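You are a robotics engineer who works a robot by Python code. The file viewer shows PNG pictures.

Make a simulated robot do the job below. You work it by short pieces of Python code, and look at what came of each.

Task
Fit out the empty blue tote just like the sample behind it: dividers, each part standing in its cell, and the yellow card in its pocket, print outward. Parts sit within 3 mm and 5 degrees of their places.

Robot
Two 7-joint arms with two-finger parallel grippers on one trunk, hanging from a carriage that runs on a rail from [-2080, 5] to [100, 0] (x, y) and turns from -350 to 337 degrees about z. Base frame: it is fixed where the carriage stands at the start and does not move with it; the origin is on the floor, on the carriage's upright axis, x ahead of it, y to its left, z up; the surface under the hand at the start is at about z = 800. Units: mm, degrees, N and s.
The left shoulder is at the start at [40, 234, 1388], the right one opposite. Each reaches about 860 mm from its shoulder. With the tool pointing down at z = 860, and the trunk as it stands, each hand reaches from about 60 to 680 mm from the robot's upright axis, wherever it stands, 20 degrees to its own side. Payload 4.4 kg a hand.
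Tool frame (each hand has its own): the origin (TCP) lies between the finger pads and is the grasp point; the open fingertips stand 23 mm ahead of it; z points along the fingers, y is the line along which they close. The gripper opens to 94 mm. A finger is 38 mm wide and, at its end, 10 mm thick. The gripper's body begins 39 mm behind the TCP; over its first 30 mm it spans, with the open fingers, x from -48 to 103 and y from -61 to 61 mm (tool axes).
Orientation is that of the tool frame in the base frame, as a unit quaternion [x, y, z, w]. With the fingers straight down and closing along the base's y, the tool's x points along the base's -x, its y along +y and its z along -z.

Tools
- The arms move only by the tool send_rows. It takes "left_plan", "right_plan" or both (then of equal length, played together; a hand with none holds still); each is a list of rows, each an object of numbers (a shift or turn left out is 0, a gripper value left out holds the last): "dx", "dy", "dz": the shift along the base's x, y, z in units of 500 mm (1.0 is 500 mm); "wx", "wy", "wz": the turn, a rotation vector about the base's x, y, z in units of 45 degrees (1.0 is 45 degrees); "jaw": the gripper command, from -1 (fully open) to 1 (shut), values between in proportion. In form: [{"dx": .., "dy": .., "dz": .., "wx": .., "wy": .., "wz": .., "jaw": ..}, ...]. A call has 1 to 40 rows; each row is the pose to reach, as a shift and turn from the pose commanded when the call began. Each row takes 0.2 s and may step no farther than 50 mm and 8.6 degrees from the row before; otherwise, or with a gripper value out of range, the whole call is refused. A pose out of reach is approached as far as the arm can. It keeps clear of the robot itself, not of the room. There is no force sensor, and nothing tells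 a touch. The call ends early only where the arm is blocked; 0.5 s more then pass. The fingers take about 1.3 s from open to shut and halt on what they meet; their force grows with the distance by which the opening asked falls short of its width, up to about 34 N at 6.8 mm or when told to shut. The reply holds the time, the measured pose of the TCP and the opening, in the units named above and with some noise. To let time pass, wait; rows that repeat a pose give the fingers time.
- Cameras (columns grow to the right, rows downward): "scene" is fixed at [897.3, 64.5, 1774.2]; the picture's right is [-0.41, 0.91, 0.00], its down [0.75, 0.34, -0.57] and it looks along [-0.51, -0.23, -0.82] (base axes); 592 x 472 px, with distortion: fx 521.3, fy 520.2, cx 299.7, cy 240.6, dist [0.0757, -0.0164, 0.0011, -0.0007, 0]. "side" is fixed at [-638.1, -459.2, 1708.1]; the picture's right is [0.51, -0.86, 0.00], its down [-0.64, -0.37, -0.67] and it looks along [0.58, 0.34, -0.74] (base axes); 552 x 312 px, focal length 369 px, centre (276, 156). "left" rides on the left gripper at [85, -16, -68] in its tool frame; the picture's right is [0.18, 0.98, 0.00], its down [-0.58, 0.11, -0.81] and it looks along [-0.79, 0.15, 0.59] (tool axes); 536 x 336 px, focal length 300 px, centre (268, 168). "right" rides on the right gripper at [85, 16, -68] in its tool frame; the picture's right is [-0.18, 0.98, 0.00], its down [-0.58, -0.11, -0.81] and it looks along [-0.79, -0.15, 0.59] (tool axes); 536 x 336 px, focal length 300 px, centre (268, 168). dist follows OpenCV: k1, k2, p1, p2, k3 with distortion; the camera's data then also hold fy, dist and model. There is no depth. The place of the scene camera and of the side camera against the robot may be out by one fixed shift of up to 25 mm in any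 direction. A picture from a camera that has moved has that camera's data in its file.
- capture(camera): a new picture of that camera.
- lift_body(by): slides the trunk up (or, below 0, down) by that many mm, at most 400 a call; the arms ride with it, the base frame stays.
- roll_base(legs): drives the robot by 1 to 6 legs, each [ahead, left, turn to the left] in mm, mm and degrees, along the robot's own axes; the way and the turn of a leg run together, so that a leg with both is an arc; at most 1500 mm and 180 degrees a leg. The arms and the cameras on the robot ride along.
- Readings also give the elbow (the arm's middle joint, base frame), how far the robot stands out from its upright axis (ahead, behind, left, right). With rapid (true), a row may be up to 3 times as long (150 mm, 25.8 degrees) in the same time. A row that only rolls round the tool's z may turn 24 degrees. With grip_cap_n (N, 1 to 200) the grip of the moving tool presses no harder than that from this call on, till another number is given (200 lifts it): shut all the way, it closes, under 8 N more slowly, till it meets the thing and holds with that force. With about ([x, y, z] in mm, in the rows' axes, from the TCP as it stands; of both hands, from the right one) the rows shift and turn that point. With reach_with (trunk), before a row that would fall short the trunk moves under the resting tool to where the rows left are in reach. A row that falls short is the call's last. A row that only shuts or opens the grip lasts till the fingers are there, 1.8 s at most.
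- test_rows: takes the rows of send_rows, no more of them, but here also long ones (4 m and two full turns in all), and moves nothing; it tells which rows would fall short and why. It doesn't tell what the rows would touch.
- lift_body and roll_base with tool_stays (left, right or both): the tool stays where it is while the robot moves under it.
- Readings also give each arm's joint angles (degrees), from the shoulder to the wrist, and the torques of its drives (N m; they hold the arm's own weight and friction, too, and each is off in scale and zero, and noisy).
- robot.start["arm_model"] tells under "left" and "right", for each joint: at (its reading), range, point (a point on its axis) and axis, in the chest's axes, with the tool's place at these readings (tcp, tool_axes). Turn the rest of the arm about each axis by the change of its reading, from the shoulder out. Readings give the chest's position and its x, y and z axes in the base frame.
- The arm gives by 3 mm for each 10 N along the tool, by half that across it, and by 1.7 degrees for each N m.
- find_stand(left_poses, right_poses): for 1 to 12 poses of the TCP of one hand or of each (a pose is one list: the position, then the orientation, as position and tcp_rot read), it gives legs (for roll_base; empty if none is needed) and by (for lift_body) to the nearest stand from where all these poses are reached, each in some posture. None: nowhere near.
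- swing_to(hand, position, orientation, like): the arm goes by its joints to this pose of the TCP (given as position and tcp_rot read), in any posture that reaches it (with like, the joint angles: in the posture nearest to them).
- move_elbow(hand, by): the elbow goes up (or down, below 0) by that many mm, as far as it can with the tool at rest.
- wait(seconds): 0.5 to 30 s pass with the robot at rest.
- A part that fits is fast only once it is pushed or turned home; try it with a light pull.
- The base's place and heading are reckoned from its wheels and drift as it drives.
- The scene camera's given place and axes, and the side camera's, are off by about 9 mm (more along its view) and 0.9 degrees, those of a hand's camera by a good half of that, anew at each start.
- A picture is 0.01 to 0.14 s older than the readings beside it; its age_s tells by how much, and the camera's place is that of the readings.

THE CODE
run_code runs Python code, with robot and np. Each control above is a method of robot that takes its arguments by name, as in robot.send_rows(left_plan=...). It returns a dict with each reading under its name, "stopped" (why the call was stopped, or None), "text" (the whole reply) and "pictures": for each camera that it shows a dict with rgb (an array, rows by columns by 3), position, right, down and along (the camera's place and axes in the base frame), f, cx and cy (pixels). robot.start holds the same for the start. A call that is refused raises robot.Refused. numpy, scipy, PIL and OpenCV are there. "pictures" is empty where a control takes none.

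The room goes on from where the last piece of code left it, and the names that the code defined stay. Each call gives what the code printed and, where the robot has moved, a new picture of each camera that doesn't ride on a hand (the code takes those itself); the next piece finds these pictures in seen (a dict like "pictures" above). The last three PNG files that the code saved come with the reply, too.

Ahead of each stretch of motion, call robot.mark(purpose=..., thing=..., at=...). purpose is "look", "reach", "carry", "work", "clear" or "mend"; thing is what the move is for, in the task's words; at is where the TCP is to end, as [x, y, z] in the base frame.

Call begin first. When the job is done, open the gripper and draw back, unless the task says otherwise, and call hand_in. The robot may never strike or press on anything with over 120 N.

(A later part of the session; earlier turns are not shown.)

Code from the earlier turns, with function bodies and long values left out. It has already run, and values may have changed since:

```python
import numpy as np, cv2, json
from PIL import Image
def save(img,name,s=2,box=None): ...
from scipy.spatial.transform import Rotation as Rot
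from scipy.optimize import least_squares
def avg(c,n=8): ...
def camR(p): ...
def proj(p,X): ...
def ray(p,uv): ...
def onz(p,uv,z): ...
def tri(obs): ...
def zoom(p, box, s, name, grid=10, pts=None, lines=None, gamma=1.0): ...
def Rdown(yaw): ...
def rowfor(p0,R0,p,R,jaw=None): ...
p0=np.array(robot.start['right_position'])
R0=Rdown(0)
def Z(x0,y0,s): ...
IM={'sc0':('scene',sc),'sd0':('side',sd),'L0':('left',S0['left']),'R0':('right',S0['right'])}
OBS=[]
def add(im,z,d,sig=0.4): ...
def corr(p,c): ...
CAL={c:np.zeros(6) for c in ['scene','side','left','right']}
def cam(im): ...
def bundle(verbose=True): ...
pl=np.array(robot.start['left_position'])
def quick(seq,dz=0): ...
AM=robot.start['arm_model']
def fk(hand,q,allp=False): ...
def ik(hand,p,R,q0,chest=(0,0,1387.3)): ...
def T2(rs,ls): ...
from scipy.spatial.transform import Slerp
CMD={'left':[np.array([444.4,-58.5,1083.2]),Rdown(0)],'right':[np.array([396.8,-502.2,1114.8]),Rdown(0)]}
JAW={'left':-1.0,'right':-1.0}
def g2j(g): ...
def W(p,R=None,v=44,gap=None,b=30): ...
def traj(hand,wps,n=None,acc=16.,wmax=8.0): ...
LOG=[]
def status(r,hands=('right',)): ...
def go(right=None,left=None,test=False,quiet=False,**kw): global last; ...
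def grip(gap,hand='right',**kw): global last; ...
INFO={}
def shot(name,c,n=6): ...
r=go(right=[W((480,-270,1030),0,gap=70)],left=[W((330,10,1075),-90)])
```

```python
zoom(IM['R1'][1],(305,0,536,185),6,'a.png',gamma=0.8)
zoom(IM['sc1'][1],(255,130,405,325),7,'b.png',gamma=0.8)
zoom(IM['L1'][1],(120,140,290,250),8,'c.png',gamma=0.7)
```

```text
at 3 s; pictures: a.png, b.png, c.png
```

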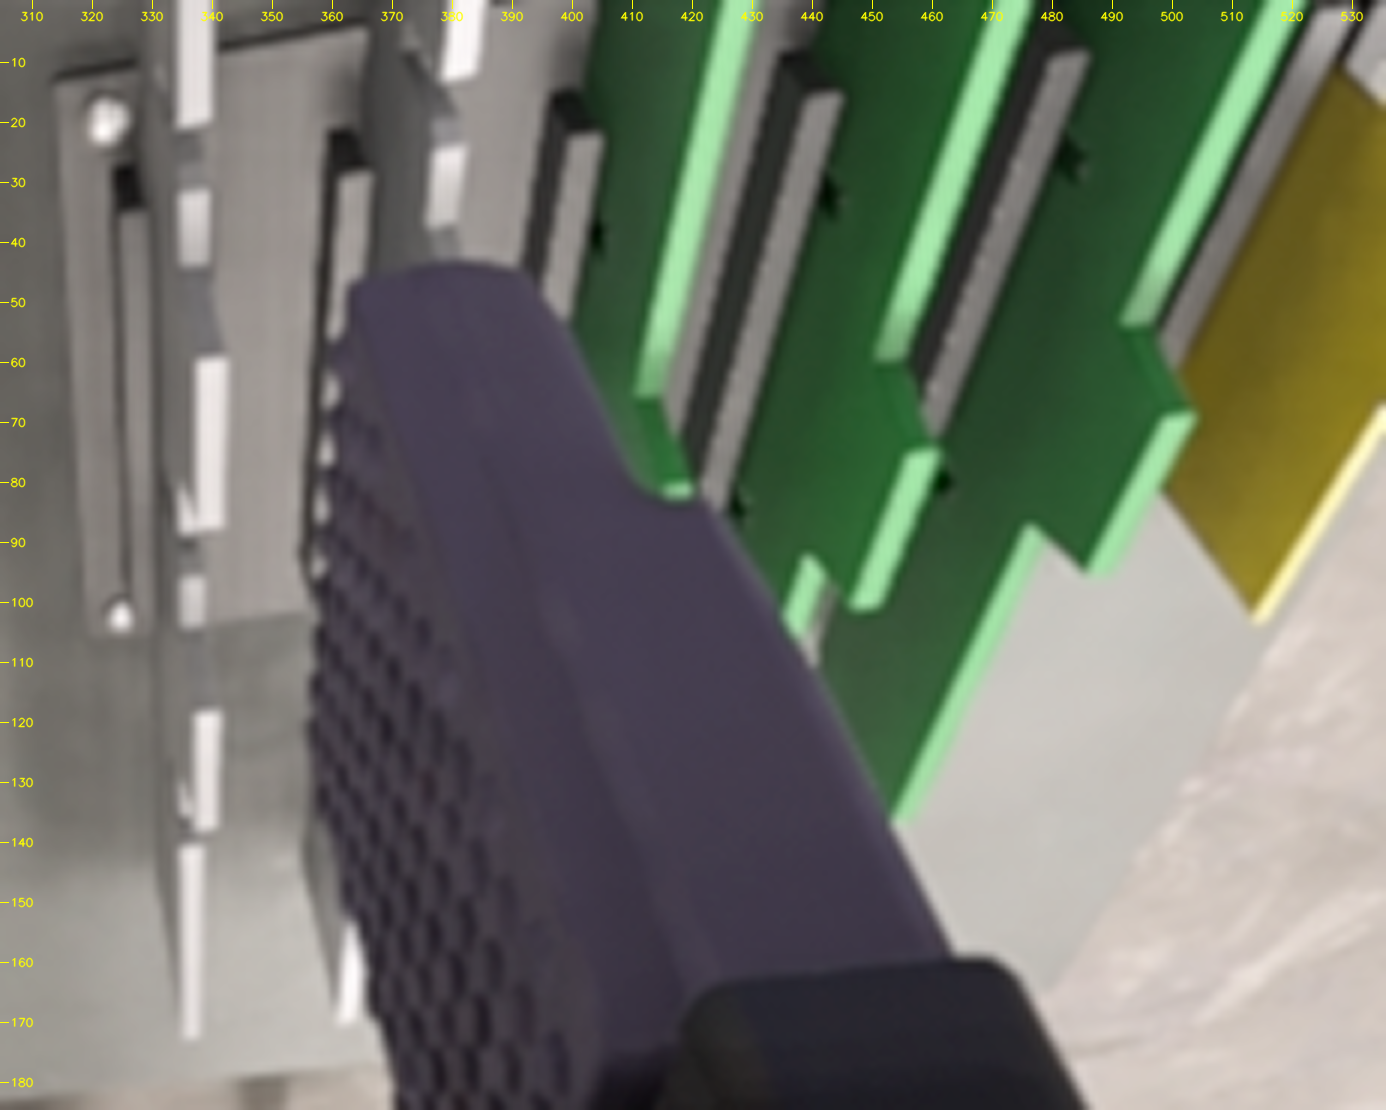

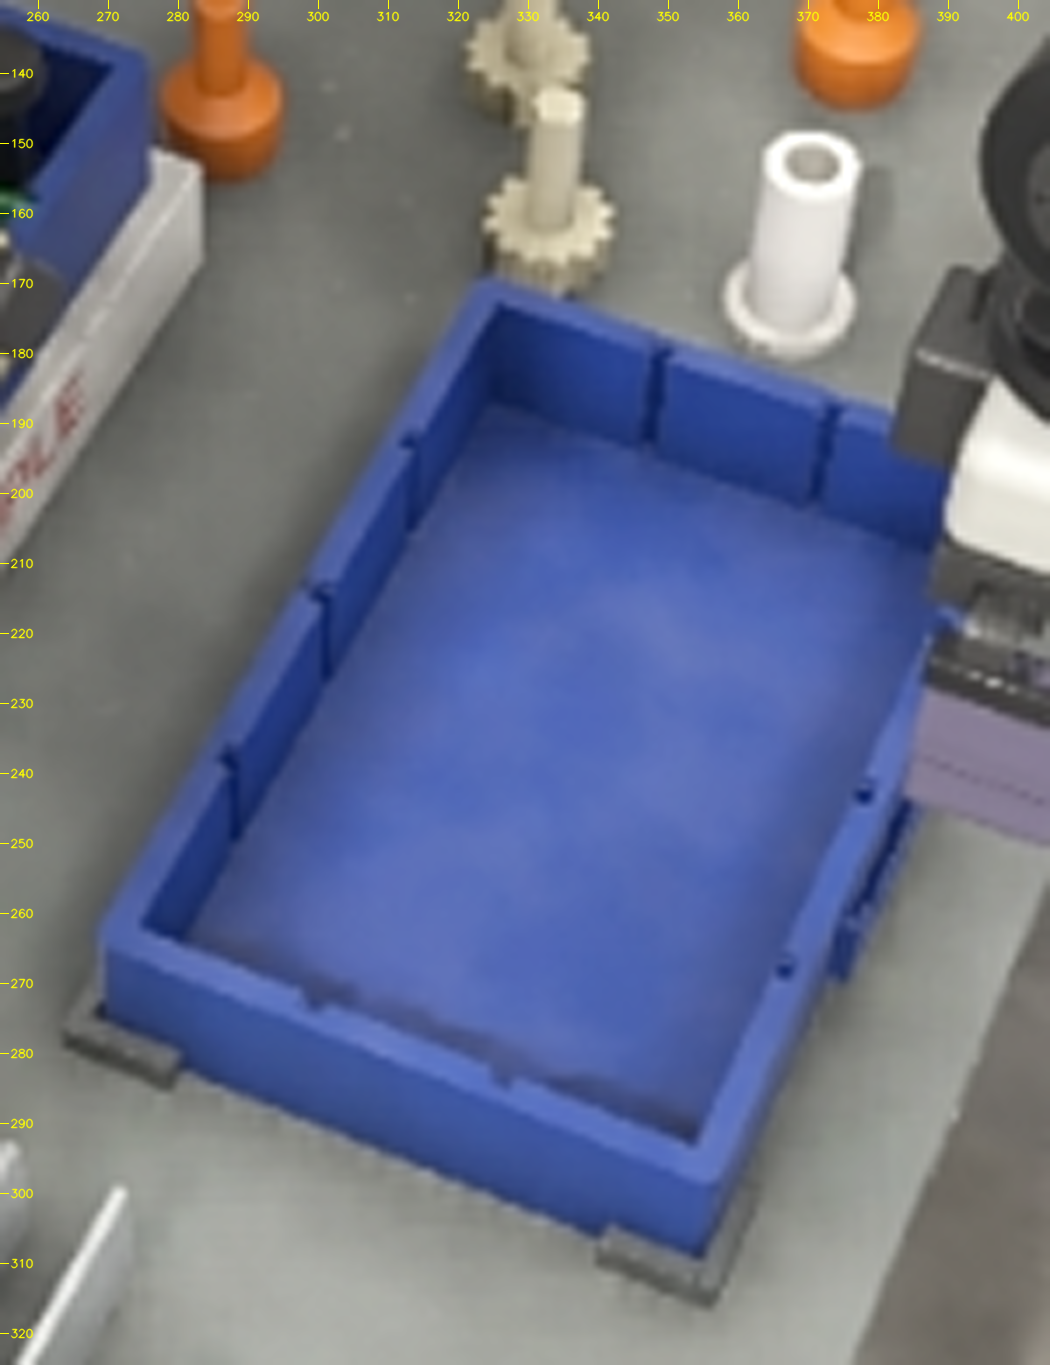

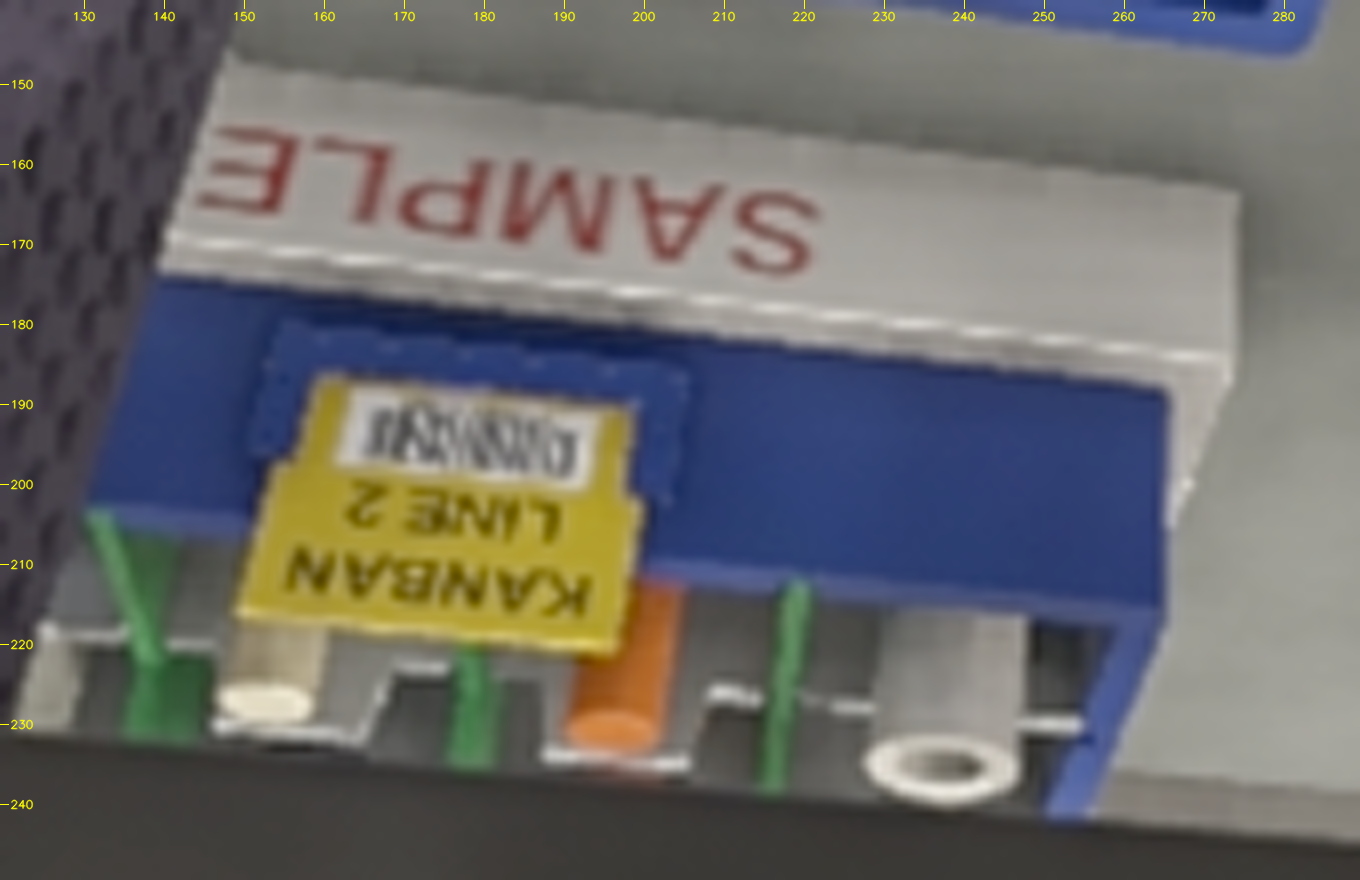

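```python
def multi(items,name,cols=2):
    ims=[]
    for (p,box,s,kw) in items:
        zoom(p,box,s,'_t.jpg' if False else '/tmp/_t.png',**kw); ims.append(np.array(Image.open('/tmp/_t.png')))
    h=max(i.shape[0] for i in ims);w=max(i.shape[1] for i in ims);rows=(len(ims)+cols-1)//cols
    out=np.zeros((h*rows,w*cols,3),np.uint8)
    for k,i in enumerate(ims): out[(k//cols)*h:(k//cols)*h+i.shape[0],(k%cols)*w:(k%cols)*w+i.shape[1]]=i
    Image.fromarray(out).save(name)
g=dict(gamma=0.55)
multi([(IM['R1'][1],(100,60,210,240),6,g),(IM['R1'][1],(335,30,445,210),6,g)],'a.png')
multi([(IM['R0'][1],(70,60,180,240),6,g),(IM['R0'][1],(370,30,480,210),6,g)],'b.png')
multi([(IM['L1'][1],(60,50,170,230),6,g),(IM['L1'][1],(350,90,460,270),6,g)],'c.png')
```

```text
at 3 s; pictures: b.png, _t.png, c.png
```

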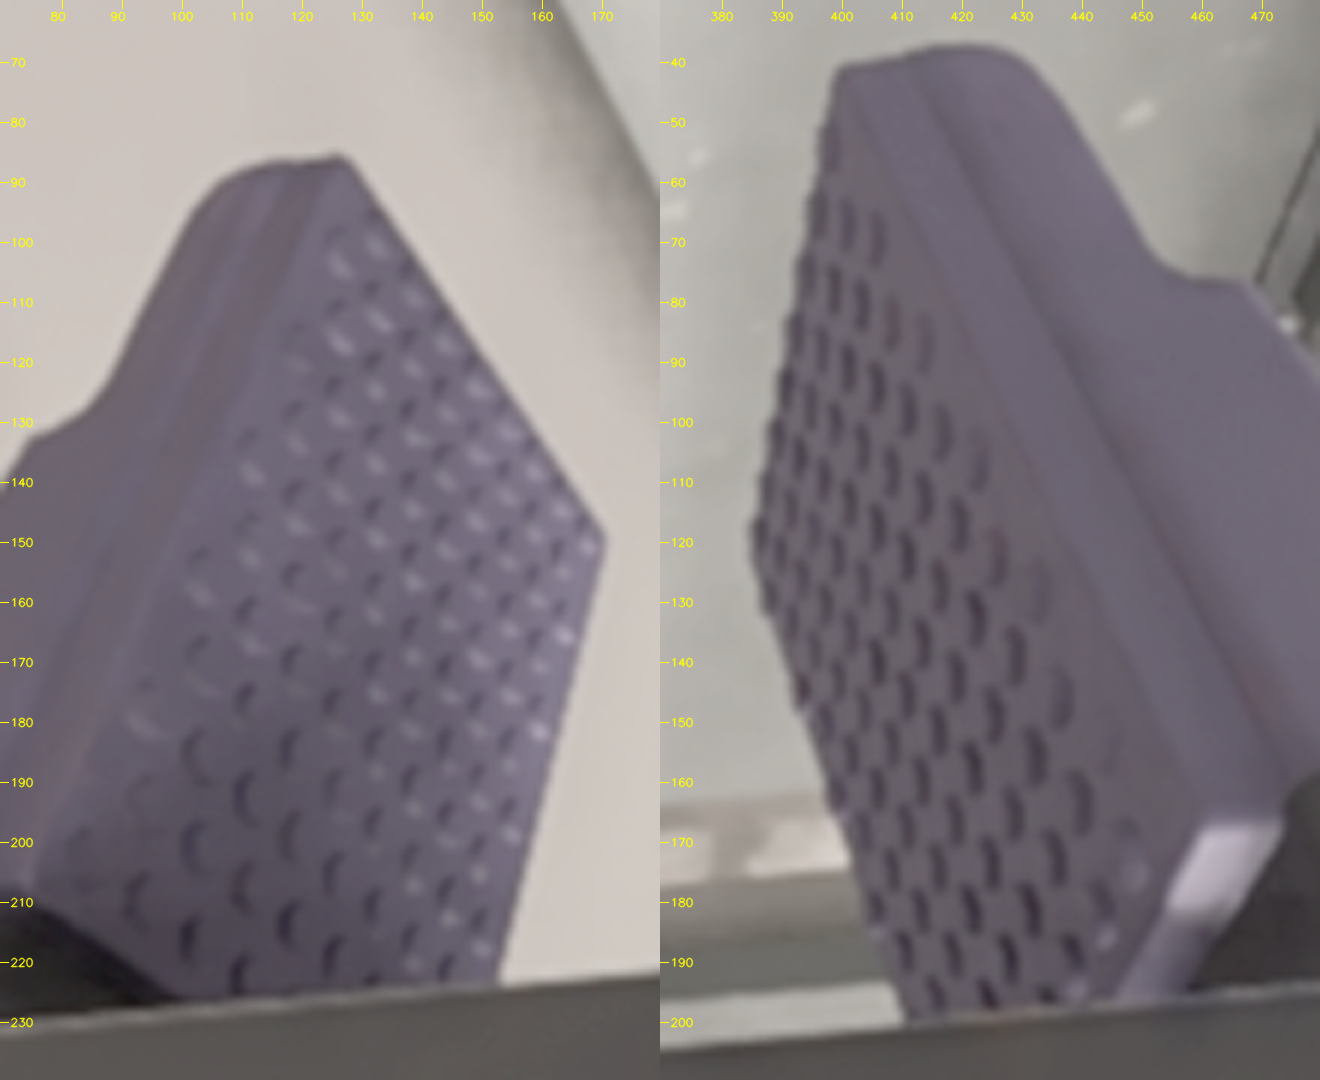

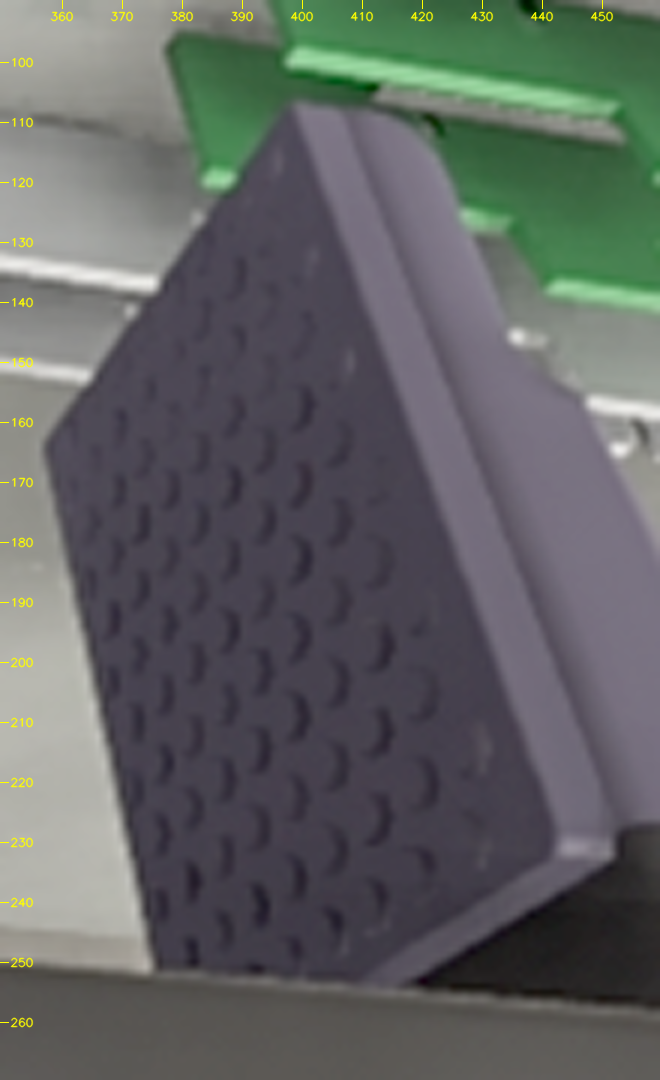

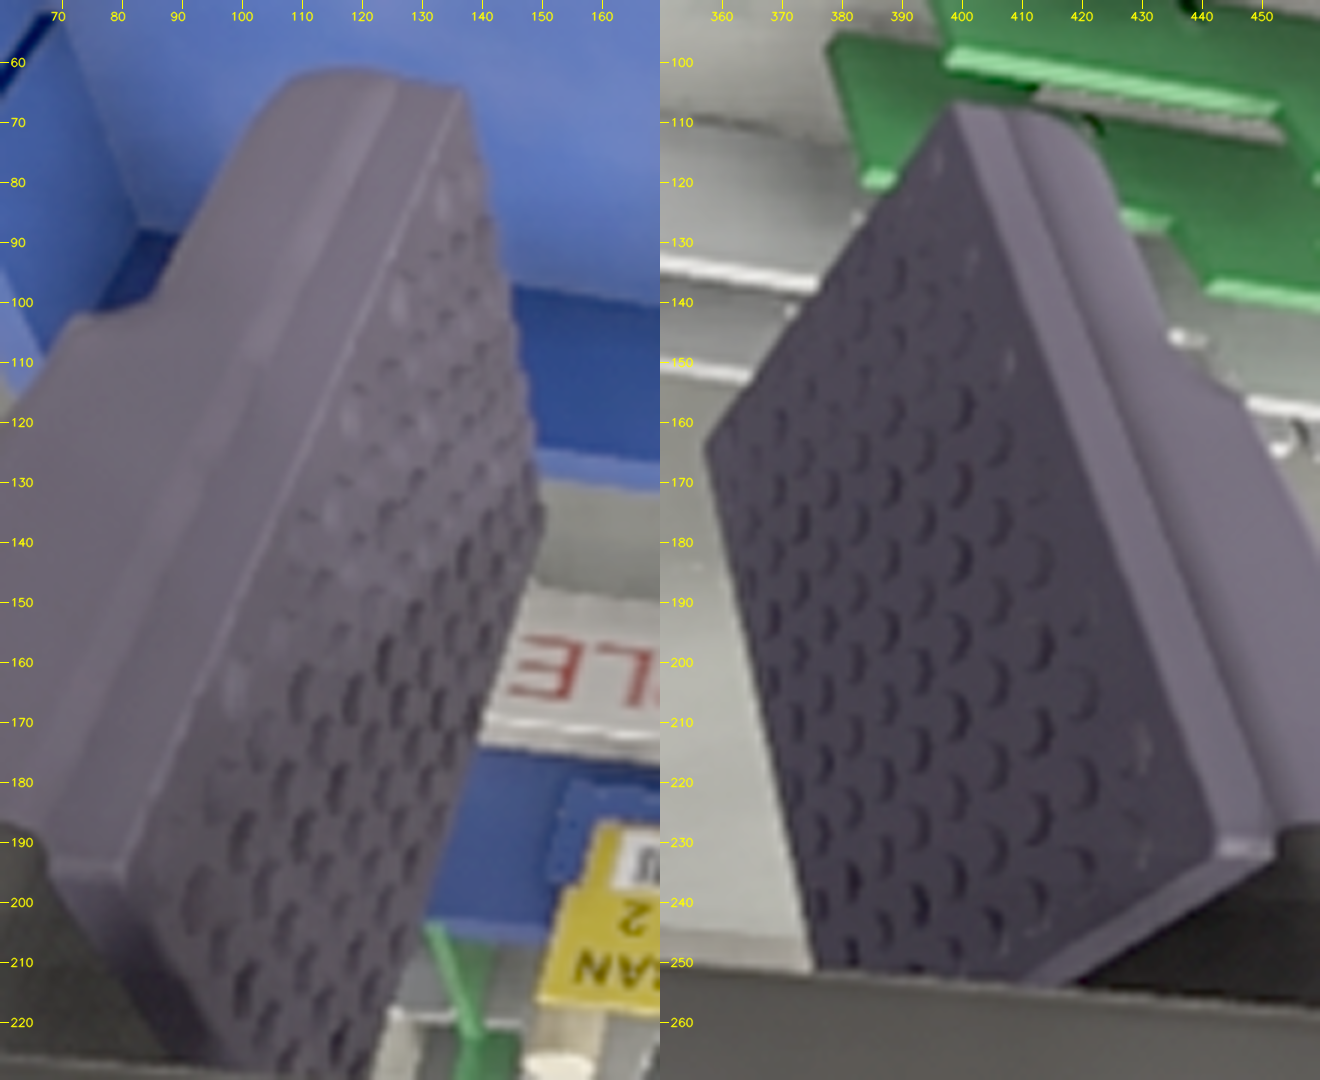

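View /workdir/runs/start0/a.png

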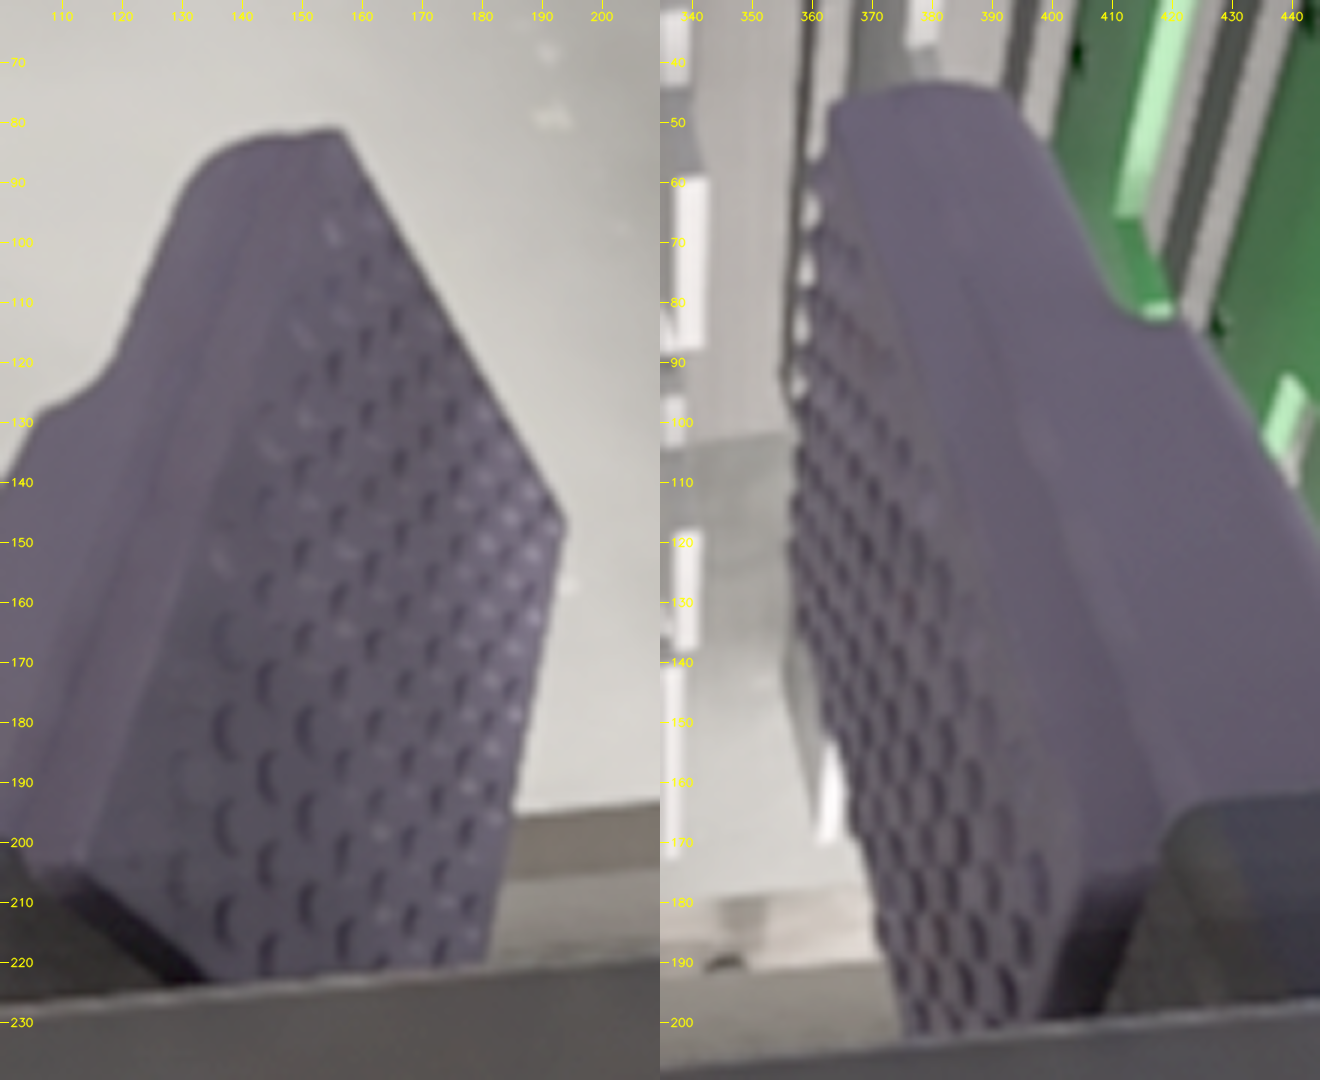

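```python
from scipy.ndimage import map_coordinates
import io
_zoom=zoom
def multi(items,name,cols=2):
    ims=[]
    for (p,box,s,kw) in items:
        b=io.BytesIO(); b.name='x.bmp'; _zoom(p,box,s,b,**kw); b.seek(0); ims.append(np.array(Image.open(b)))
    h=max(i.shape[0] for i in ims);w=max(i.shape[1] for i in ims);rows=(len(ims)+cols-1)//cols
    out=np.zeros((h*rows,w*cols,3),np.uint8)
    for k,i in enumerate(ims): out[(k//cols)*h:(k//cols)*h+i.shape[0],(k%cols)*w:(k%cols)*w+i.shape[1]]=i
    Image.fromarray(out).save(name)
# nominal camera axes in the tool frame
def nomR(h):
    s=1 if h=='right' else -1
    al=np.array([-0.7926,-s*0.1472,0.5917]); ri=np.array([-s*0.1826,0.9832,0]); al/=np.linalg.norm(al); ri-=al*(ri@al); ri/=np.linalg.norm(ri)
    return np.array([ri,np.cross(al,ri),al])
NOMP={'right':np.array([86.3,16,-68.5]),'left':np.array([86.3,-16,-68.5])}
def toolpose(h,p):   # tool pose implied by the given camera pose
    Rt=camR(p).T@nomR(h); return p['position']-Rt@NOMP[h],Rt
PAR={};PRI={}
def par(n,v,s): 
    if n not in PAR: PAR[n]=np.atleast_1d(np.array(v,float)).copy()
    PRI[n]=(np.atleast_1d(np.array(v,float)).copy(),np.atleast_1d(np.array(s,float)))
for c in CAL: par('cal_'+c,np.zeros(6),[12,12,14,.7,.7,.7] if c in('scene','side') else [3.5,3.5,4.5,.45,.45,.45])
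par('tote',[248.5,-130,0,856],[20,20,3,20]); par('tdim',[140,90,149,99,70,30.3,4],[5,5,5,5,3,3,1])  # inner half x,y; outer half x,y; pitch x; groove y; floor
par('fing',[18,23,19,-23],[1.5,.4,1.5,3]); par('fgap',[0.],[1.])
par('rackyaw',[0.],[2]); par('ddim',[142,93,853,871,853,871,15,20,50],[5,5,10,10,10,10,3,3,3])
for n_,y in dict(G2=-220.7,G1=-185.5,g3=-150.3,g2=-115.3,g1=-80.3,c=-45.5).items(): par('d_'+n_,[610.5,y,0],[10,10,.15])
par('cdim',[36,865],[3,10])
def tote_pt(Q,x,y,dz=0):
    t=Q['tote'];a=np.radians(t[2]);return np.array([t[0]+x*np.cos(a)-y*np.sin(a),t[1]+x*np.sin(a)+y*np.cos(a),t[3]+dz])
def mpoint(Q,n):
    a,_,b=n.partition('_')
    if 'd_'+a in Q:
        d=Q['d_'+a];D=Q['ddim'];an=np.radians(Q['rackyaw'][0]+d[2])
        if a=='c': x,z={'n':-1,'f':1}[b]*Q['cdim'][0],Q['cdim'][1]
        elif a[0]=='G': x,z={'n':(-D[0],D[2]),'f':(D[0],D[2]),'t1n':(-D[8],D[3]),'t1f':(-D[7],D[3]),'t2n':(D[7],D[3]),'t2f':(D[8],D[3])}[b]
        else: x,z={'n':(-D[1],D[4]),'f':(D[1],D[4]),'tn':(-D[6],D[5]),'tf':(D[6],D[5])}[b]
        return np.array([d[0]+x*np.cos(an),d[1]+x*np.sin(an),z])
    if a=='Ti':
        T=Q['tdim']; return tote_pt(Q,T[0]*(1 if b[0]=='p' else -1),T[1]*(1 if b[1]=='p' else -1))
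    return Q['p_'+n]
def mseg(Q,n):
    T=Q['tdim']; k,s=n[0],n[1:]
    hx,hy=(T[0],T[1]) if k=='i' else (T[2],T[3])
    if s=='xp': return tote_pt(Q,hx,-hy),tote_pt(Q,hx,hy)
    if s=='xm': return tote_pt(Q,-hx,-hy),tote_pt(Q,-hx,hy)
    if s=='yp': return tote_pt(Q,-hx,hy),tote_pt(Q,hx,hy)
    if s=='ym': return tote_pt(Q,-hx,-hy),tote_pt(Q,hx,-hy)
def cam(im,Q=None):
    Q=Q or PAR; c,p=IM[im]; k=Q['cal_'+c]
    if 'im_'+im in Q: k=k+Q['im_'+im]
    return corr(p,k)
def toolcam(h,Q=None):
    Q=Q or PAR; R=nomR(h); return corr(dict(position=NOMP[h],right=R[0],down=R[1],along=R[2],f=299.9,cx=268.,cy=168.),Q['cal_'+h])
FOBS=[]
def fadd(h,gap,d):
    for k,v in d.items(): FOBS.append((h,gap,k,np.array(v)))
fadd('right',93.6,{'-n':(127.2,85.7),'-f':(170.6,149.6),'-r':(75.4,208.8),'+n':(398.9,40.8),'+f':(384.9,120.4),'+r':(460.8,167.4)})
fadd('right',71.1,{'-n':(156.8,81.1),'-f':(194.1,146.9),'-r':(112.6,203.3),'+n':(363.3,46.8),'+f':(355.9,122.9),'+r':(405.1,174.6)})
fadd('left',93.9,{'-n':(136.8,64.4),'-f':(150.4,136.3),'-r':(80.6,193.4),'+n':(398.8,106.6),'+f':(357.1,163.8),'+r':(442.1,229.6)})
def fpt(Q,gap,k):
    F=Q['fing'];y=(gap+Q['fgap'][0])/2*(1 if k[0]=='+' else -1)
    return {'n':(F[0],y,F[1]),'f':(-F[0],y,F[1]),'r':(F[2],y,F[3])}[k[1]]
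EOBS={}
def edge_pts(p,A,B,t0,t1,w=2.5,step=3.,minc=12):
    img=p['rgb'].astype(float); a,b=proj(p,[A+(B-A)*t0,A+(B-A)*t1]); n=max(int(np.linalg.norm(b-a)/step),2)
    ts=np.linspace(t0,t1,n); c=proj(p,A+(B-A)*ts[:,None]); d=(b-a)/np.linalg.norm(b-a); nn=np.array([-d[1],d[0]])
    s=np.arange(-w-1.5,w+1.51,.25); out=[]
    for q in c:
        if not(3<q[0]<img.shape[1]-4 and 3<q[1]<img.shape[0]-4): continue
        xy=q[None,None]+s[:,None,None]*nn+np.array([-1,0,1.])[None,:,None]*d
        pr=np.stack([map_coordinates(img[...,k],[xy[...,1],xy[...,0]],order=1).mean(1) for k in range(3)],1)
        gr=np.linalg.norm(pr[4:]-pr[:-4],axis=1); sm=s[2:-2]; ok=np.abs(sm)<=w; i=np.argmax(gr*ok)
        if gr[i]<minc or abs(sm[i])>=w: continue
        wt=np.clip(gr-.6*gr[i],0,None)*(np.abs(sm-sm[i])<=1.25); out.append(q+nn*(wt@sm/wt.sum()))
    return np.array(out)
def eadd(im,d,w=2.5,minc=10):
    for n,(t0,t1) in d.items():
        A,B=mseg(PAR,n); e=edge_pts(cam(im),A,B,t0,t1,w,minc=minc)
        if len(e)>2: EOBS[(im,n)]=e
def lineres(p,A,B,e):
    n=np.cross(A-p['position'],B-p['position']);n/=np.linalg.norm(n); return (ray(p,e)@n)*p['f']
def solve(free=None,verbose=True):
    for im,(c,p) in IM.items():
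        if c in('left','right') and (any(o[0]==im for o in OBS) or any(k[0]==im for k in EOBS)): par('im_'+im,np.zeros(6),[.35,.35,.35,.08,.08,.08])
    obs=[]
    for n in sorted({o[1] for o in OBS}):
        os_=[o for o in OBS if o[1]==n]
        try: mpoint(PAR,n)
        except KeyError:
            if len({o[0][:2] if o[0][0]=='s' else o[0] for o in os_})<2: continue
            par('p_'+n,tri([(cam(o[0]),o[2]) for o in os_])[0],[100,100,100])
        obs+=os_
    keys=[k for k in PAR if free is None or free(k)]; off=np.cumsum([0]+[len(PAR[k]) for k in keys])
    by={im:[o for o in obs if o[0]==im] for im in IM}
    def f(x):
        Q=dict(PAR); Q.update({k:x[off[i]:off[i+1]] for i,k in enumerate(keys)}); r=[]
        C={im:cam(im,Q) for im in IM if by[im] or any(k[0]==im for k in EOBS)}; M={n:mpoint(Q,n) for n in {o[1] for o in obs}}
        for im,os_ in by.items():
            if os_: r.append(((proj(C[im],[M[o[1]] for o in os_])-np.array([o[2] for o in os_]))/np.array([o[3] for o in os_])[:,None]).ravel())
        for (im,n),e in EOBS.items(): r.append(lineres(C[im],*mseg(Q,n),e)/(0.2*np.sqrt(max(len(e)/3,1))))
        for h in('left','right'):
            fo=[o for o in FOBS if o[0]==h]; r.append(((proj(toolcam(h,Q),[fpt(Q,o[1],o[2]) for o in fo])-np.array([o[3] for o in fo]))/.8).ravel())
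        for k in keys: r.append((Q[k]-PRI[k][0])/PRI[k][1])
        return np.concatenate(r)
    s=least_squares(f,np.concatenate([PAR[k] for k in keys]),loss='soft_l1',f_scale=2,x_scale='jac',max_nfev=25)
    sd_=np.sqrt(np.diag(np.linalg.pinv(s.jac.T@s.jac)))
    for i,k in enumerate(keys): PAR[k]=s.x[off[i]:off[i+1]].copy()
    if verbose:
        for i,k in enumerate(keys):
            if not k.startswith('p_'): print(k,PAR[k].round(2),'+-',sd_[off[i]:off[i+1]].round(2))
        for o in obs:
            e=proj(cam(o[0]),mpoint(PAR,o[1]))[0]-o[2]
            if np.abs(e).max()>2.2*o[3]: print('  out',o[0],o[1],e.round(1))
        print('edges',{k:(len(e),round(float(np.median(lineres(cam(k[0]),*mseg(PAR,k[1]),e))),2),round(float(np.std(lineres(cam(k[0]),*mseg(PAR,k[1]),e))),2)) for k,e in EOBS.items()})
        print('fingers',[(o[0][0],o[2],(proj(toolcam(o[0]),fpt(PAR,o[1],o[2]))[0]-o[3]).round(1).tolist()) for o in FOBS])
np.set_printoptions(suppress=True,linewidth=170)
OBS[:]=[o for o in OBS if not o[1].startswith('T_')]
add('L1',Z(320,0,6.4),{'g1_n':(603,490),'g1_tn':(1027,626),'g1_tf':(1186,651),'g2_n':(497,637),'g2_tn':(892,763),'g2_tf':(1040,784),'g2_f':(1332,772),'g3_n':(408,765),'g3_tn':(775,882),'g3_tf':(910,899),'g3_f':(1194,885),
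 'G1_n':(117,846),'G2_n':(62,947),'G1_f':(1253,1011),'G2_f':(1136,1093),'G1_t2f':(939,1021),'c_n':(1066,417),'scr_np':(888,150)},0.45)
add('L1',Z(150,0,7),{'Ti_pp':(1176,159),'Ti_pm':(896,993)})
add('L1',Z(120,140,8),{'sW1':(943,766),'sO1':(612,732),'sY2':(264,702)},0.5)
add('R1',Z(305,0,6),{'G2_t1n':(212,357),'G2_t1f':(210,529),'G2_t2n':(208,711),'G2_t2f':(205,831),'G2_f':(191,1038),'G1_f':(348,1023),'g3_tn':(679,484),'g2_tn':(925,449),'g2_tf':(863,608),'g1_tn':(1180,412),'g1_tf':(1098,574),'c_f':(1258,624),'scr_nm':(107,120)})
add('sc1',Z(255,130,7),{'Ti_mm':(500,304),'Ti_pm':(141,925),'Ti_pp':(697,1145),'W2':(811,163)})
import time;t_=time.time();solve();print(time.time()-t_)
```

```text
cal_scene [-4.32  2.36  0.66 -0.4  -0.46  0.34] +- [5.36 4.23 2.77 0.23 0.29 0.18]
cal_side [13.37  0.98  9.44 -0.62  0.02  0.4 ] +- [5.95 4.95 4.35 0.18 0.27 0.28]
cal_left [ 0.45 -3.41  1.93  0.12 -0.13  0.55] +- [0.29 0.45 0.88 0.14 0.12 0.09]
cal_right [ 0.83  3.75  7.01 -0.34 -0.28 -0.13] +- [0.27 0.48 0.9  0.17 0.13 0.08]
tote [ 251.89 -129.86   -0.06  857.39] +- [1.12 0.9  0.21 1.51]
tdim [136.71  87.96 149.    99.    70.    30.3    4.  ] +- [0.95 0.41 5.   5.   3.   3.   1.  ]
fing [ 18.35  23.03  18.32 -27.96] +- [0.19 0.39 0.3  0.55]
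fgap [1.95] +- [0.65]
rackyaw [0.1] +- [0.14]
ddim [141.91  92.72 853.14 870.79 852.85 870.9   15.39  19.57  50.33] +- [0.48 0.31 1.33 1.14 1.19 1.1  0.15 0.23 0.27]
d_G2 [ 609.64 -220.85   -0.1 ] +- [0.93 0.61 0.12]
d_G1 [ 609.37 -185.78    0.01] +- [0.93 0.63 0.11]
d_g3 [ 609.44 -151.02   -0.02] +- [0.85 0.6  0.12]
d_g2 [ 609.5  -116.28    0.05] +- [0.83 0.59 0.12]
d_g1 [609.45 -81.53   0.03] +- [0.82 0.61 0.12]
d_c [609.67 -46.7    0.03] +- [0.86 0.63 0.14]
cdim [ 36.33 865.03] +- [0.32 1.19]
im_L0 [ 0.03 -0.27 -0.19 -0.04 -0.07  0.02] +- [0.33 0.36 0.34 0.07 0.08 0.07]
im_R0 [-0.03 -0.2  -0.12 -0.07  0.02  0.03] +- [0.34 0.36 0.35 0.08 0.07 0.07]
im_L1 [ 0.34  0.03 -0.05  0.05  0.02 -0.07] +- [0.39 0.34 0.34 0.08 0.07 0.08]
im_R1 [-0.01  0.25  0.1   0.04 -0.06  0.05] +- [0.32 0.34 0.33 0.07 0.07 0.08]
  out R0 G1_f [-10.1  16.7]
edges {}
fingers [('r', '-n', [0.2, -0.2]), ('r', '-f', [0.2, -0.6]), ('r', '-r', [-0.6, -1.0]), ('r', '+n', [0.0, 0.3]), ('r', '+f', [-0.4, 1.2]), ('r', '+r', [-0.8, 0.6]), ('r', '-n', [-1.0, -0.2]), ('r', '-f', [-0.3, -0.9]), ('r', '-r', [0.6, 0.5]), ('r', '+n', [-0.2, 0.2]), ('r', '+f', [1.1, 2.3]), ('r', '+r', [1.5, -1.1]), ('l', '-n', [0.4, 0.1]), ('l', '-f', [-0.0, 0.1]), ('l', '-r', [-0.1, 0.9]), ('l', '+n', [-1.2, -0.1]), ('l', '+f', [0.0, -0.9]), ('l', '+r', [-0.0, -0.3])]
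3.8905208110809326
at 3 s; pictures: none, as the robot has not moved
```

```python
OBS[:]=[o for o in OBS if not(o[0]=='R0' and o[1]=='G1_f')]
PAR['tdim'][2:4]=PAR['tdim'][:2]+10
def toteedges():
    eadd('L1',{'ixp':(.03,.97),'oxp':(.06,.94),'iym':(.45,.97),'oym':(.45,.95),'iyp':(.86,.98),'oyp':(.85,.94),'ixm':(.1,.8),'oxm':(.12,.75)},w=2.5)
    eadd('sc1',{'oxm':(.06,.6),'ixm':(.04,.62),'oym':(.05,.95),'iym':(.03,.97),'ixp':(.03,.97),'oxp':(.06,.94),'iyp':(.4,.97)},w=1.6,minc=6)
    eadd('sd1',{'ixp':(.05,.95),'oxp':(.06,.94),'iyp':(.05,.95),'oyp':(.06,.94),'ixm':(.05,.95),'oxm':(.06,.94),'iym':(.05,.95),'oym':(.06,.94)},w=1.3,minc=6)
toteedges(); solve(verbose=False); toteedges(); solve()
def totelines(p):
    L=[]
    for n in ['ixp','ixm','iyp','iym','oxp','oxm','oyp','oym']:
        A,B=mseg(PAR,n); L.append(proj(p,np.linspace(A,B,8)))
    T=PAR['tdim']
    for sx in(-1,1):
        for sy in(-1,1): L.append(proj(p,[tote_pt(PAR,sx*(T[0]+5),sy*T[5]),tote_pt(PAR,sx*T[0],sy*T[5]),tote_pt(PAR,sx*T[0],sy*T[5],-50)]))
    for k in(-1,0,1):
        for sy in(-1,1): L.append(proj(p,[tote_pt(PAR,k*T[4],sy*(T[1]+5)),tote_pt(PAR,k*T[4],sy*T[1]),tote_pt(PAR,k*T[4],sy*T[1],-50)]))
    return L
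zoom(IM['L1'][1],(0,0,340,160),4,'a.png',gamma=0.7,lines=totelines(cam('L1')))
zoom(IM['sc1'][1],(255,160,405,325),7,'b.png',gamma=0.8,lines=totelines(cam('sc1')))
```

```text
cal_scene [-5.67  1.64  0.16 -0.37 -0.55  0.26] +- [3.17 2.94 2.45 0.15 0.17 0.14]
cal_side [10.68 -0.85 10.46 -0.62 -0.11  0.29] +- [3.82 2.97 3.4  0.13 0.16 0.15]
cal_left [ 0.53 -3.56  1.75  0.2  -0.09  0.52] +- [0.28 0.43 0.84 0.11 0.12 0.09]
cal_right [ 0.85  3.67  6.86 -0.3  -0.27 -0.14] +- [0.27 0.47 0.86 0.15 0.13 0.08]
tote [ 251.24 -130.5    -0.18  856.87] +- [0.68 0.69 0.14 1.1 ]
tdim [137.51  88.45 147.47  98.6   70.    30.3    4.  ] +- [0.38 0.24 0.4  0.27 3.   3.   1.  ]
fing [ 18.38  23.04  18.39 -28.  ] +- [0.18 0.39 0.28 0.54]
fgap [2.05] +- [0.63]
rackyaw [-0.02] +- [0.14]
ddim [142.22  92.8  853.81 871.39 853.45 871.38  15.39  19.54  50.24] +- [0.46 0.3  1.15 1.02 1.05 0.99 0.15 0.23 0.26]
d_G2 [ 609.41 -221.13   -0.08] +- [0.88 0.59 0.11]
d_G1 [ 609.37 -186.17   -0.04] +- [0.89 0.62 0.11]
d_g3 [ 609.45 -151.39   -0.01] +- [0.81 0.59 0.12]
d_g2 [ 609.55 -116.65    0.06] +- [0.79 0.57 0.12]
d_g1 [609.54 -81.93   0.04] +- [0.77 0.59 0.12]
d_c [609.79 -47.09   0.03] +- [0.82 0.61 0.14]
cdim [ 36.38 865.53] +- [0.32 1.09]
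im_L0 [-0.02 -0.26 -0.21 -0.04 -0.04  0.03] +- [0.33 0.35 0.34 0.07 0.07 0.07]
im_R0 [ 0.01 -0.19 -0.04 -0.08 -0.01  0.05] +- [0.34 0.35 0.34 0.08 0.07 0.08]
im_L1 [ 0.27 -0.04 -0.09  0.04  0.   -0.11] +- [0.37 0.33 0.34 0.07 0.07 0.08]
im_R1 [-0.05  0.28  0.06  0.05 -0.02  0.02] +- [0.32 0.35 0.33 0.07 0.07 0.07]
edges {('L1', 'ixp'): (37, -0.1, 0.07), ('L1', 'oxp'): (41, 0.13, 0.08), ('L1', 'iym'): (33, -0.0, 0.64), ('L1', 'oym'): (34, -0.09, 0.1), ('L1', 'iyp'): (11, 0.09, 0.06), ('L1', 'oyp'): (9, -0.06, 0.05), ('L1', 'ixm'): (34, 0.09, 0.32), ('L1', 'oxm'): (36, -0.04, 0.12), ('sc1', 'oxm'): (13, -0.12, 0.23), ('sc1', 'ixm'): (13, 0.01, 0.13), ('sc1', 'oym'): (33, 0.06, 0.14), ('sc1', 'iym'): (32, 0.04, 0.46), ('sc1', 'ixp'): (26, -0.03, 0.51), ('sc1', 'oxp'): (28, 0.05, 0.08), ('sc1', 'iyp'): (19, -0.05, 0.11), ('sd1', 'ixp'): (14, 0.6, 0.25), ('sd1', 'oxp'): (15, -1.14, 0.13), ('sd1', 'iyp'): (17, -0.12, 0.14), ('sd1', 'oyp'): (18, -0.1, 0.85), ('sd1', 'ixm'): (16, 0.16, 1.07), ('sd1', 'oxm'): (17, 0.28, 0.12), ('sd1', 'iym'): (17, -0.01, 0.27), ('sd1', 'oym'): (18, 0.01, 0.19)}
fingers [('r', '-n', [0.2, -0.1]), ('r', '-f', [0.3, -0.6]), ('r', '-r', [-0.6, -1.0]), ('r', '+n', [0.0, 0.3]), ('r', '+f', [-0.4, 1.2]), ('r', '+r', [-0.9, 0.5]), ('r', '-n', [-1.0, -0.2]), ('r', '-f', [-0.3, -0.9]), ('r', '-r', [0.6, 0.5]), ('r', '+n', [-0.2, 0.2]), ('r', '+f', [1.1, 2.2]), ('r', '+r', [1.6, -1.1]), ('l', '-n', [0.4, 0.2]), ('l', '-f', [0.1, 0.2]), ('l', '-r', [0.0, 1.1]), ('l', '+n', [-1.1, -0.2]), ('l', '+f', [0.0, -1.1]), ('l', '+r', [-0.0, -0.4])]
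at 3 s; pictures: a.png, b.png
```

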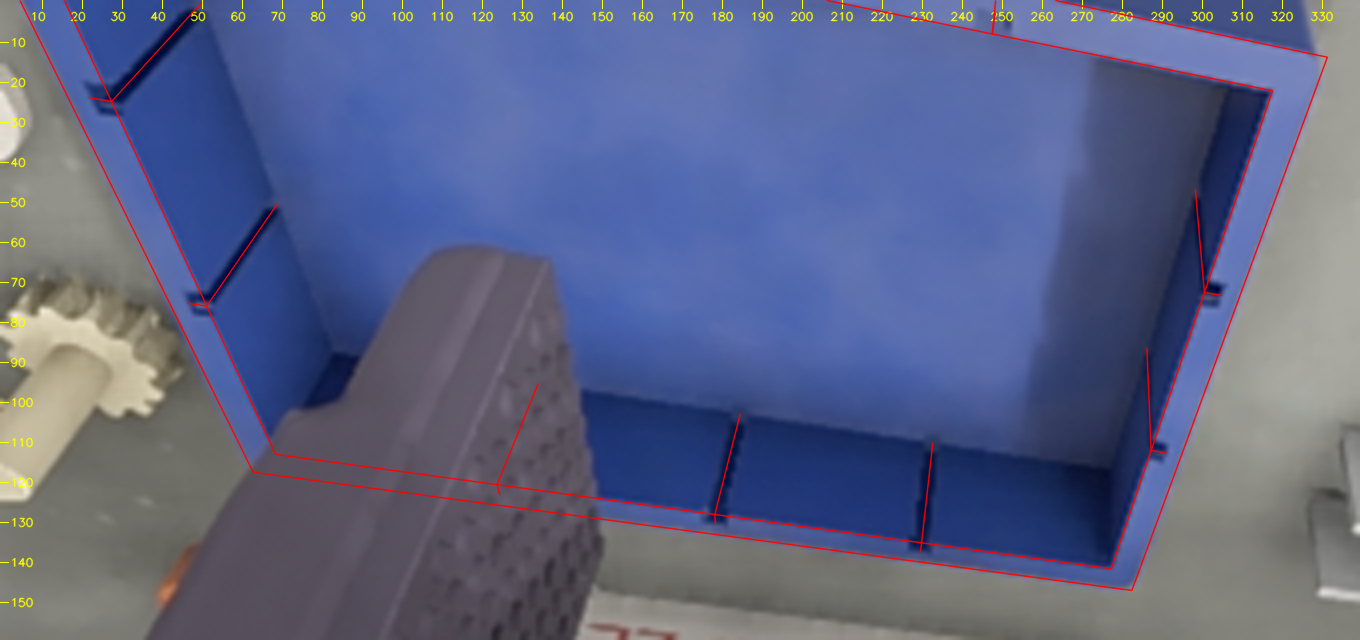

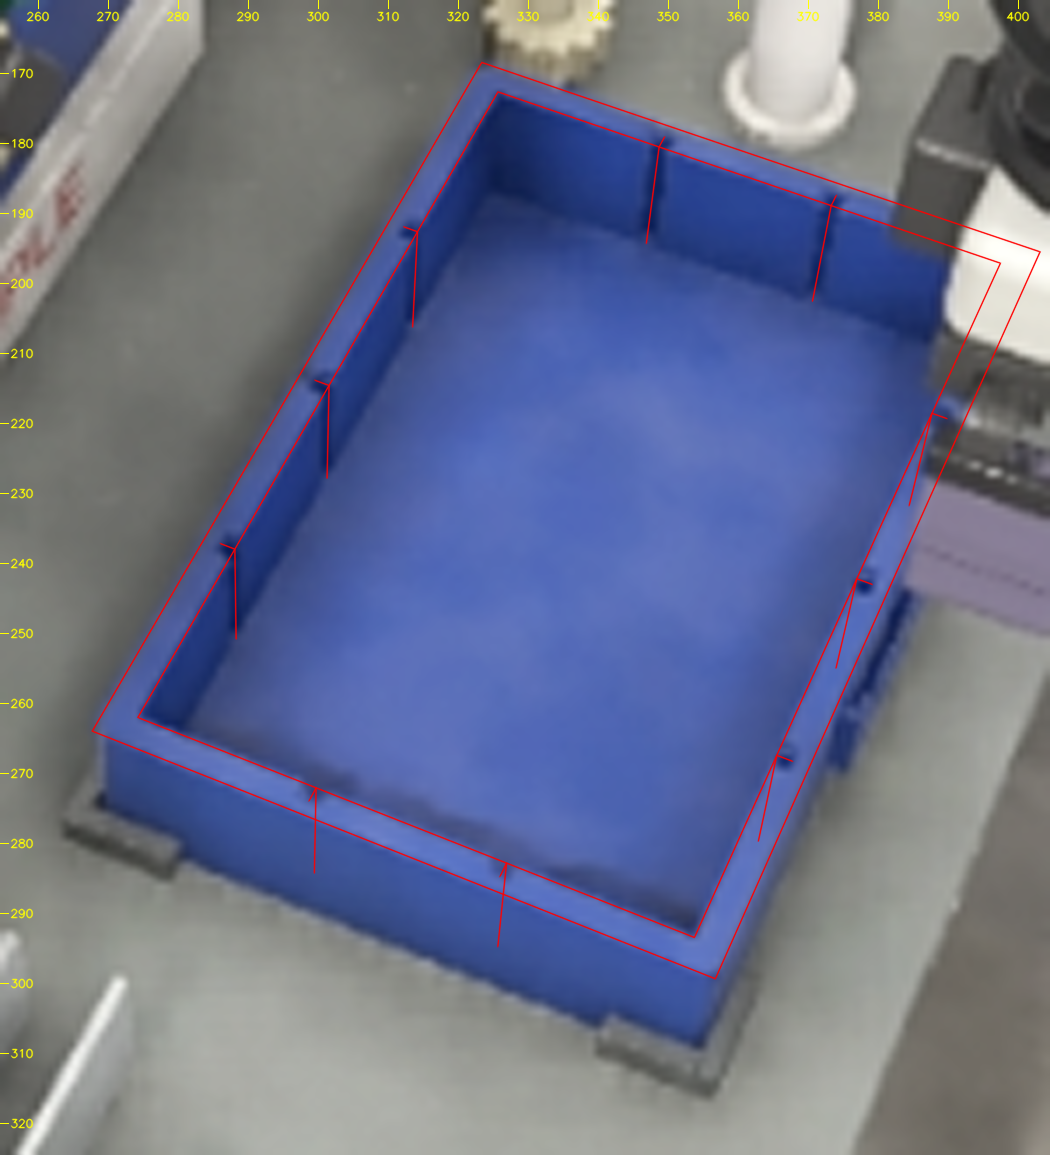

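```python
robot.mark(purpose='reach',thing='grey long divider',at=[609.4,-221.1,854])
r=go(right=[W((600,-224,945),0,gap=46),W((609.4,-221.1,905),0,gap=42,v=25)],left=[W((310,120,1085),-108)])
for n_,c in (('L2','left'),('R2','right'),('sc2','scene'),('sd2','side')): shot(n_,c)
def tp(name):
    h,p=IM[name]; t,Rm=toolpose(h,p); c=INFO[name]['cmd']; rr=INFO[name]['r']
    print(name,'cam-implied',t.round(2),'-cmd',(t-c[0]).round(2),'rot',np.degrees((Rot.from_matrix(Rm)*c[1].inv()).as_rotvec()).round(2),'| read-cmd',(np.array(rr[h+'_position'])-c[0]).round(1))
for n_ in ['L1','R1','L2','R2']: tp(n_)
def racklines(p,names=('G2','G1','g3','g2','g1','c')):
    L=[]
    for a in names:
        ks=['n','f'] 
        L.append(proj(p,[mpoint(PAR,a+'_n')-[0,0,50],mpoint(PAR,a+'_n'),mpoint(PAR,a+'_f'),mpoint(PAR,a+'_f')-[0,0,50]]) if False else proj(p,np.linspace(mpoint(PAR,a+'_n')*.3+.7*mpoint(PAR,a+'_f'),mpoint(PAR,a+'_f'),3)))
    return L
def rackpts(p):
    ns=[a+'_'+b for a in('G2','G1') for b in('t1n','t1f','t2n','t2f','f')]+[a+'_'+b for a in('g3','g2','g1') for b in('tn','tf','f')]+['c_n','c_f']
    return proj(p,[mpoint(PAR,n) for n in ns])
zoom(IM['R2'][1],(150,0,536,240),3.6,'a.png',gamma=0.8,pts=rackpts(cam('R2')))
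zoom(IM['L2'][1],(100,60,420,260),4.3,'b.png',gamma=0.7,lines=totelines(cam('L2')))
```

```text
t=5.8 stopped=None chest=[-0.5, -0.3, 1387.4]
 right pos [610.0, -221.8, 905.9] err [ 0.6 -0.7  0.9] rot [-0.23  0.    0.  ] gap 41.8 q [44.4, 17.9, -48.2, 53.4, 42.4, -80.8, 23.1] tq [18.98, 1.62, 3.6, 5.7, -0.13, 0.07, -0.09]
 left pos [310.8, 120.7, 1083.8] err [ 0.8  0.7 -1.2] rot [ 0.04 -0.25  0.18] gap 93.9 q [64.9, 39.2, -92.7, 135.4, 63.1, -91.0, -11.3] tq [18.75, 0.75, 6.39, 2.5, 0.03, -0.17, 0.06]
L1 cam-implied [ 331.72    8.79 1073.89] -cmd [ 1.72 -1.21 -1.11] rot [-0.04  0.21  0.12] | read-cmd [ 0.4 -0.9 -0.3]
R1 cam-implied [ 479.46 -270.04 1029.38] -cmd [-0.54 -0.04 -0.62] rot [-0.1   0.1  -0.08] | read-cmd [-0.1 -0.8 -0.2]
L2 cam-implied [ 311.46  119.5  1084.38] -cmd [ 1.46 -0.5  -0.62] rot [0.08 0.01 0.35] | read-cmd [ 0.8  0.7 -1.2]
R2 cam-implied [ 610.62 -221.81  905.61] -cmd [ 1.22 -0.71  0.61] rot [-0.15 -0.11 -0.02] | read-cmd [ 0.6 -0.7  0.9]
at 6 s; pictures: scene, side, a.png, b.png
```

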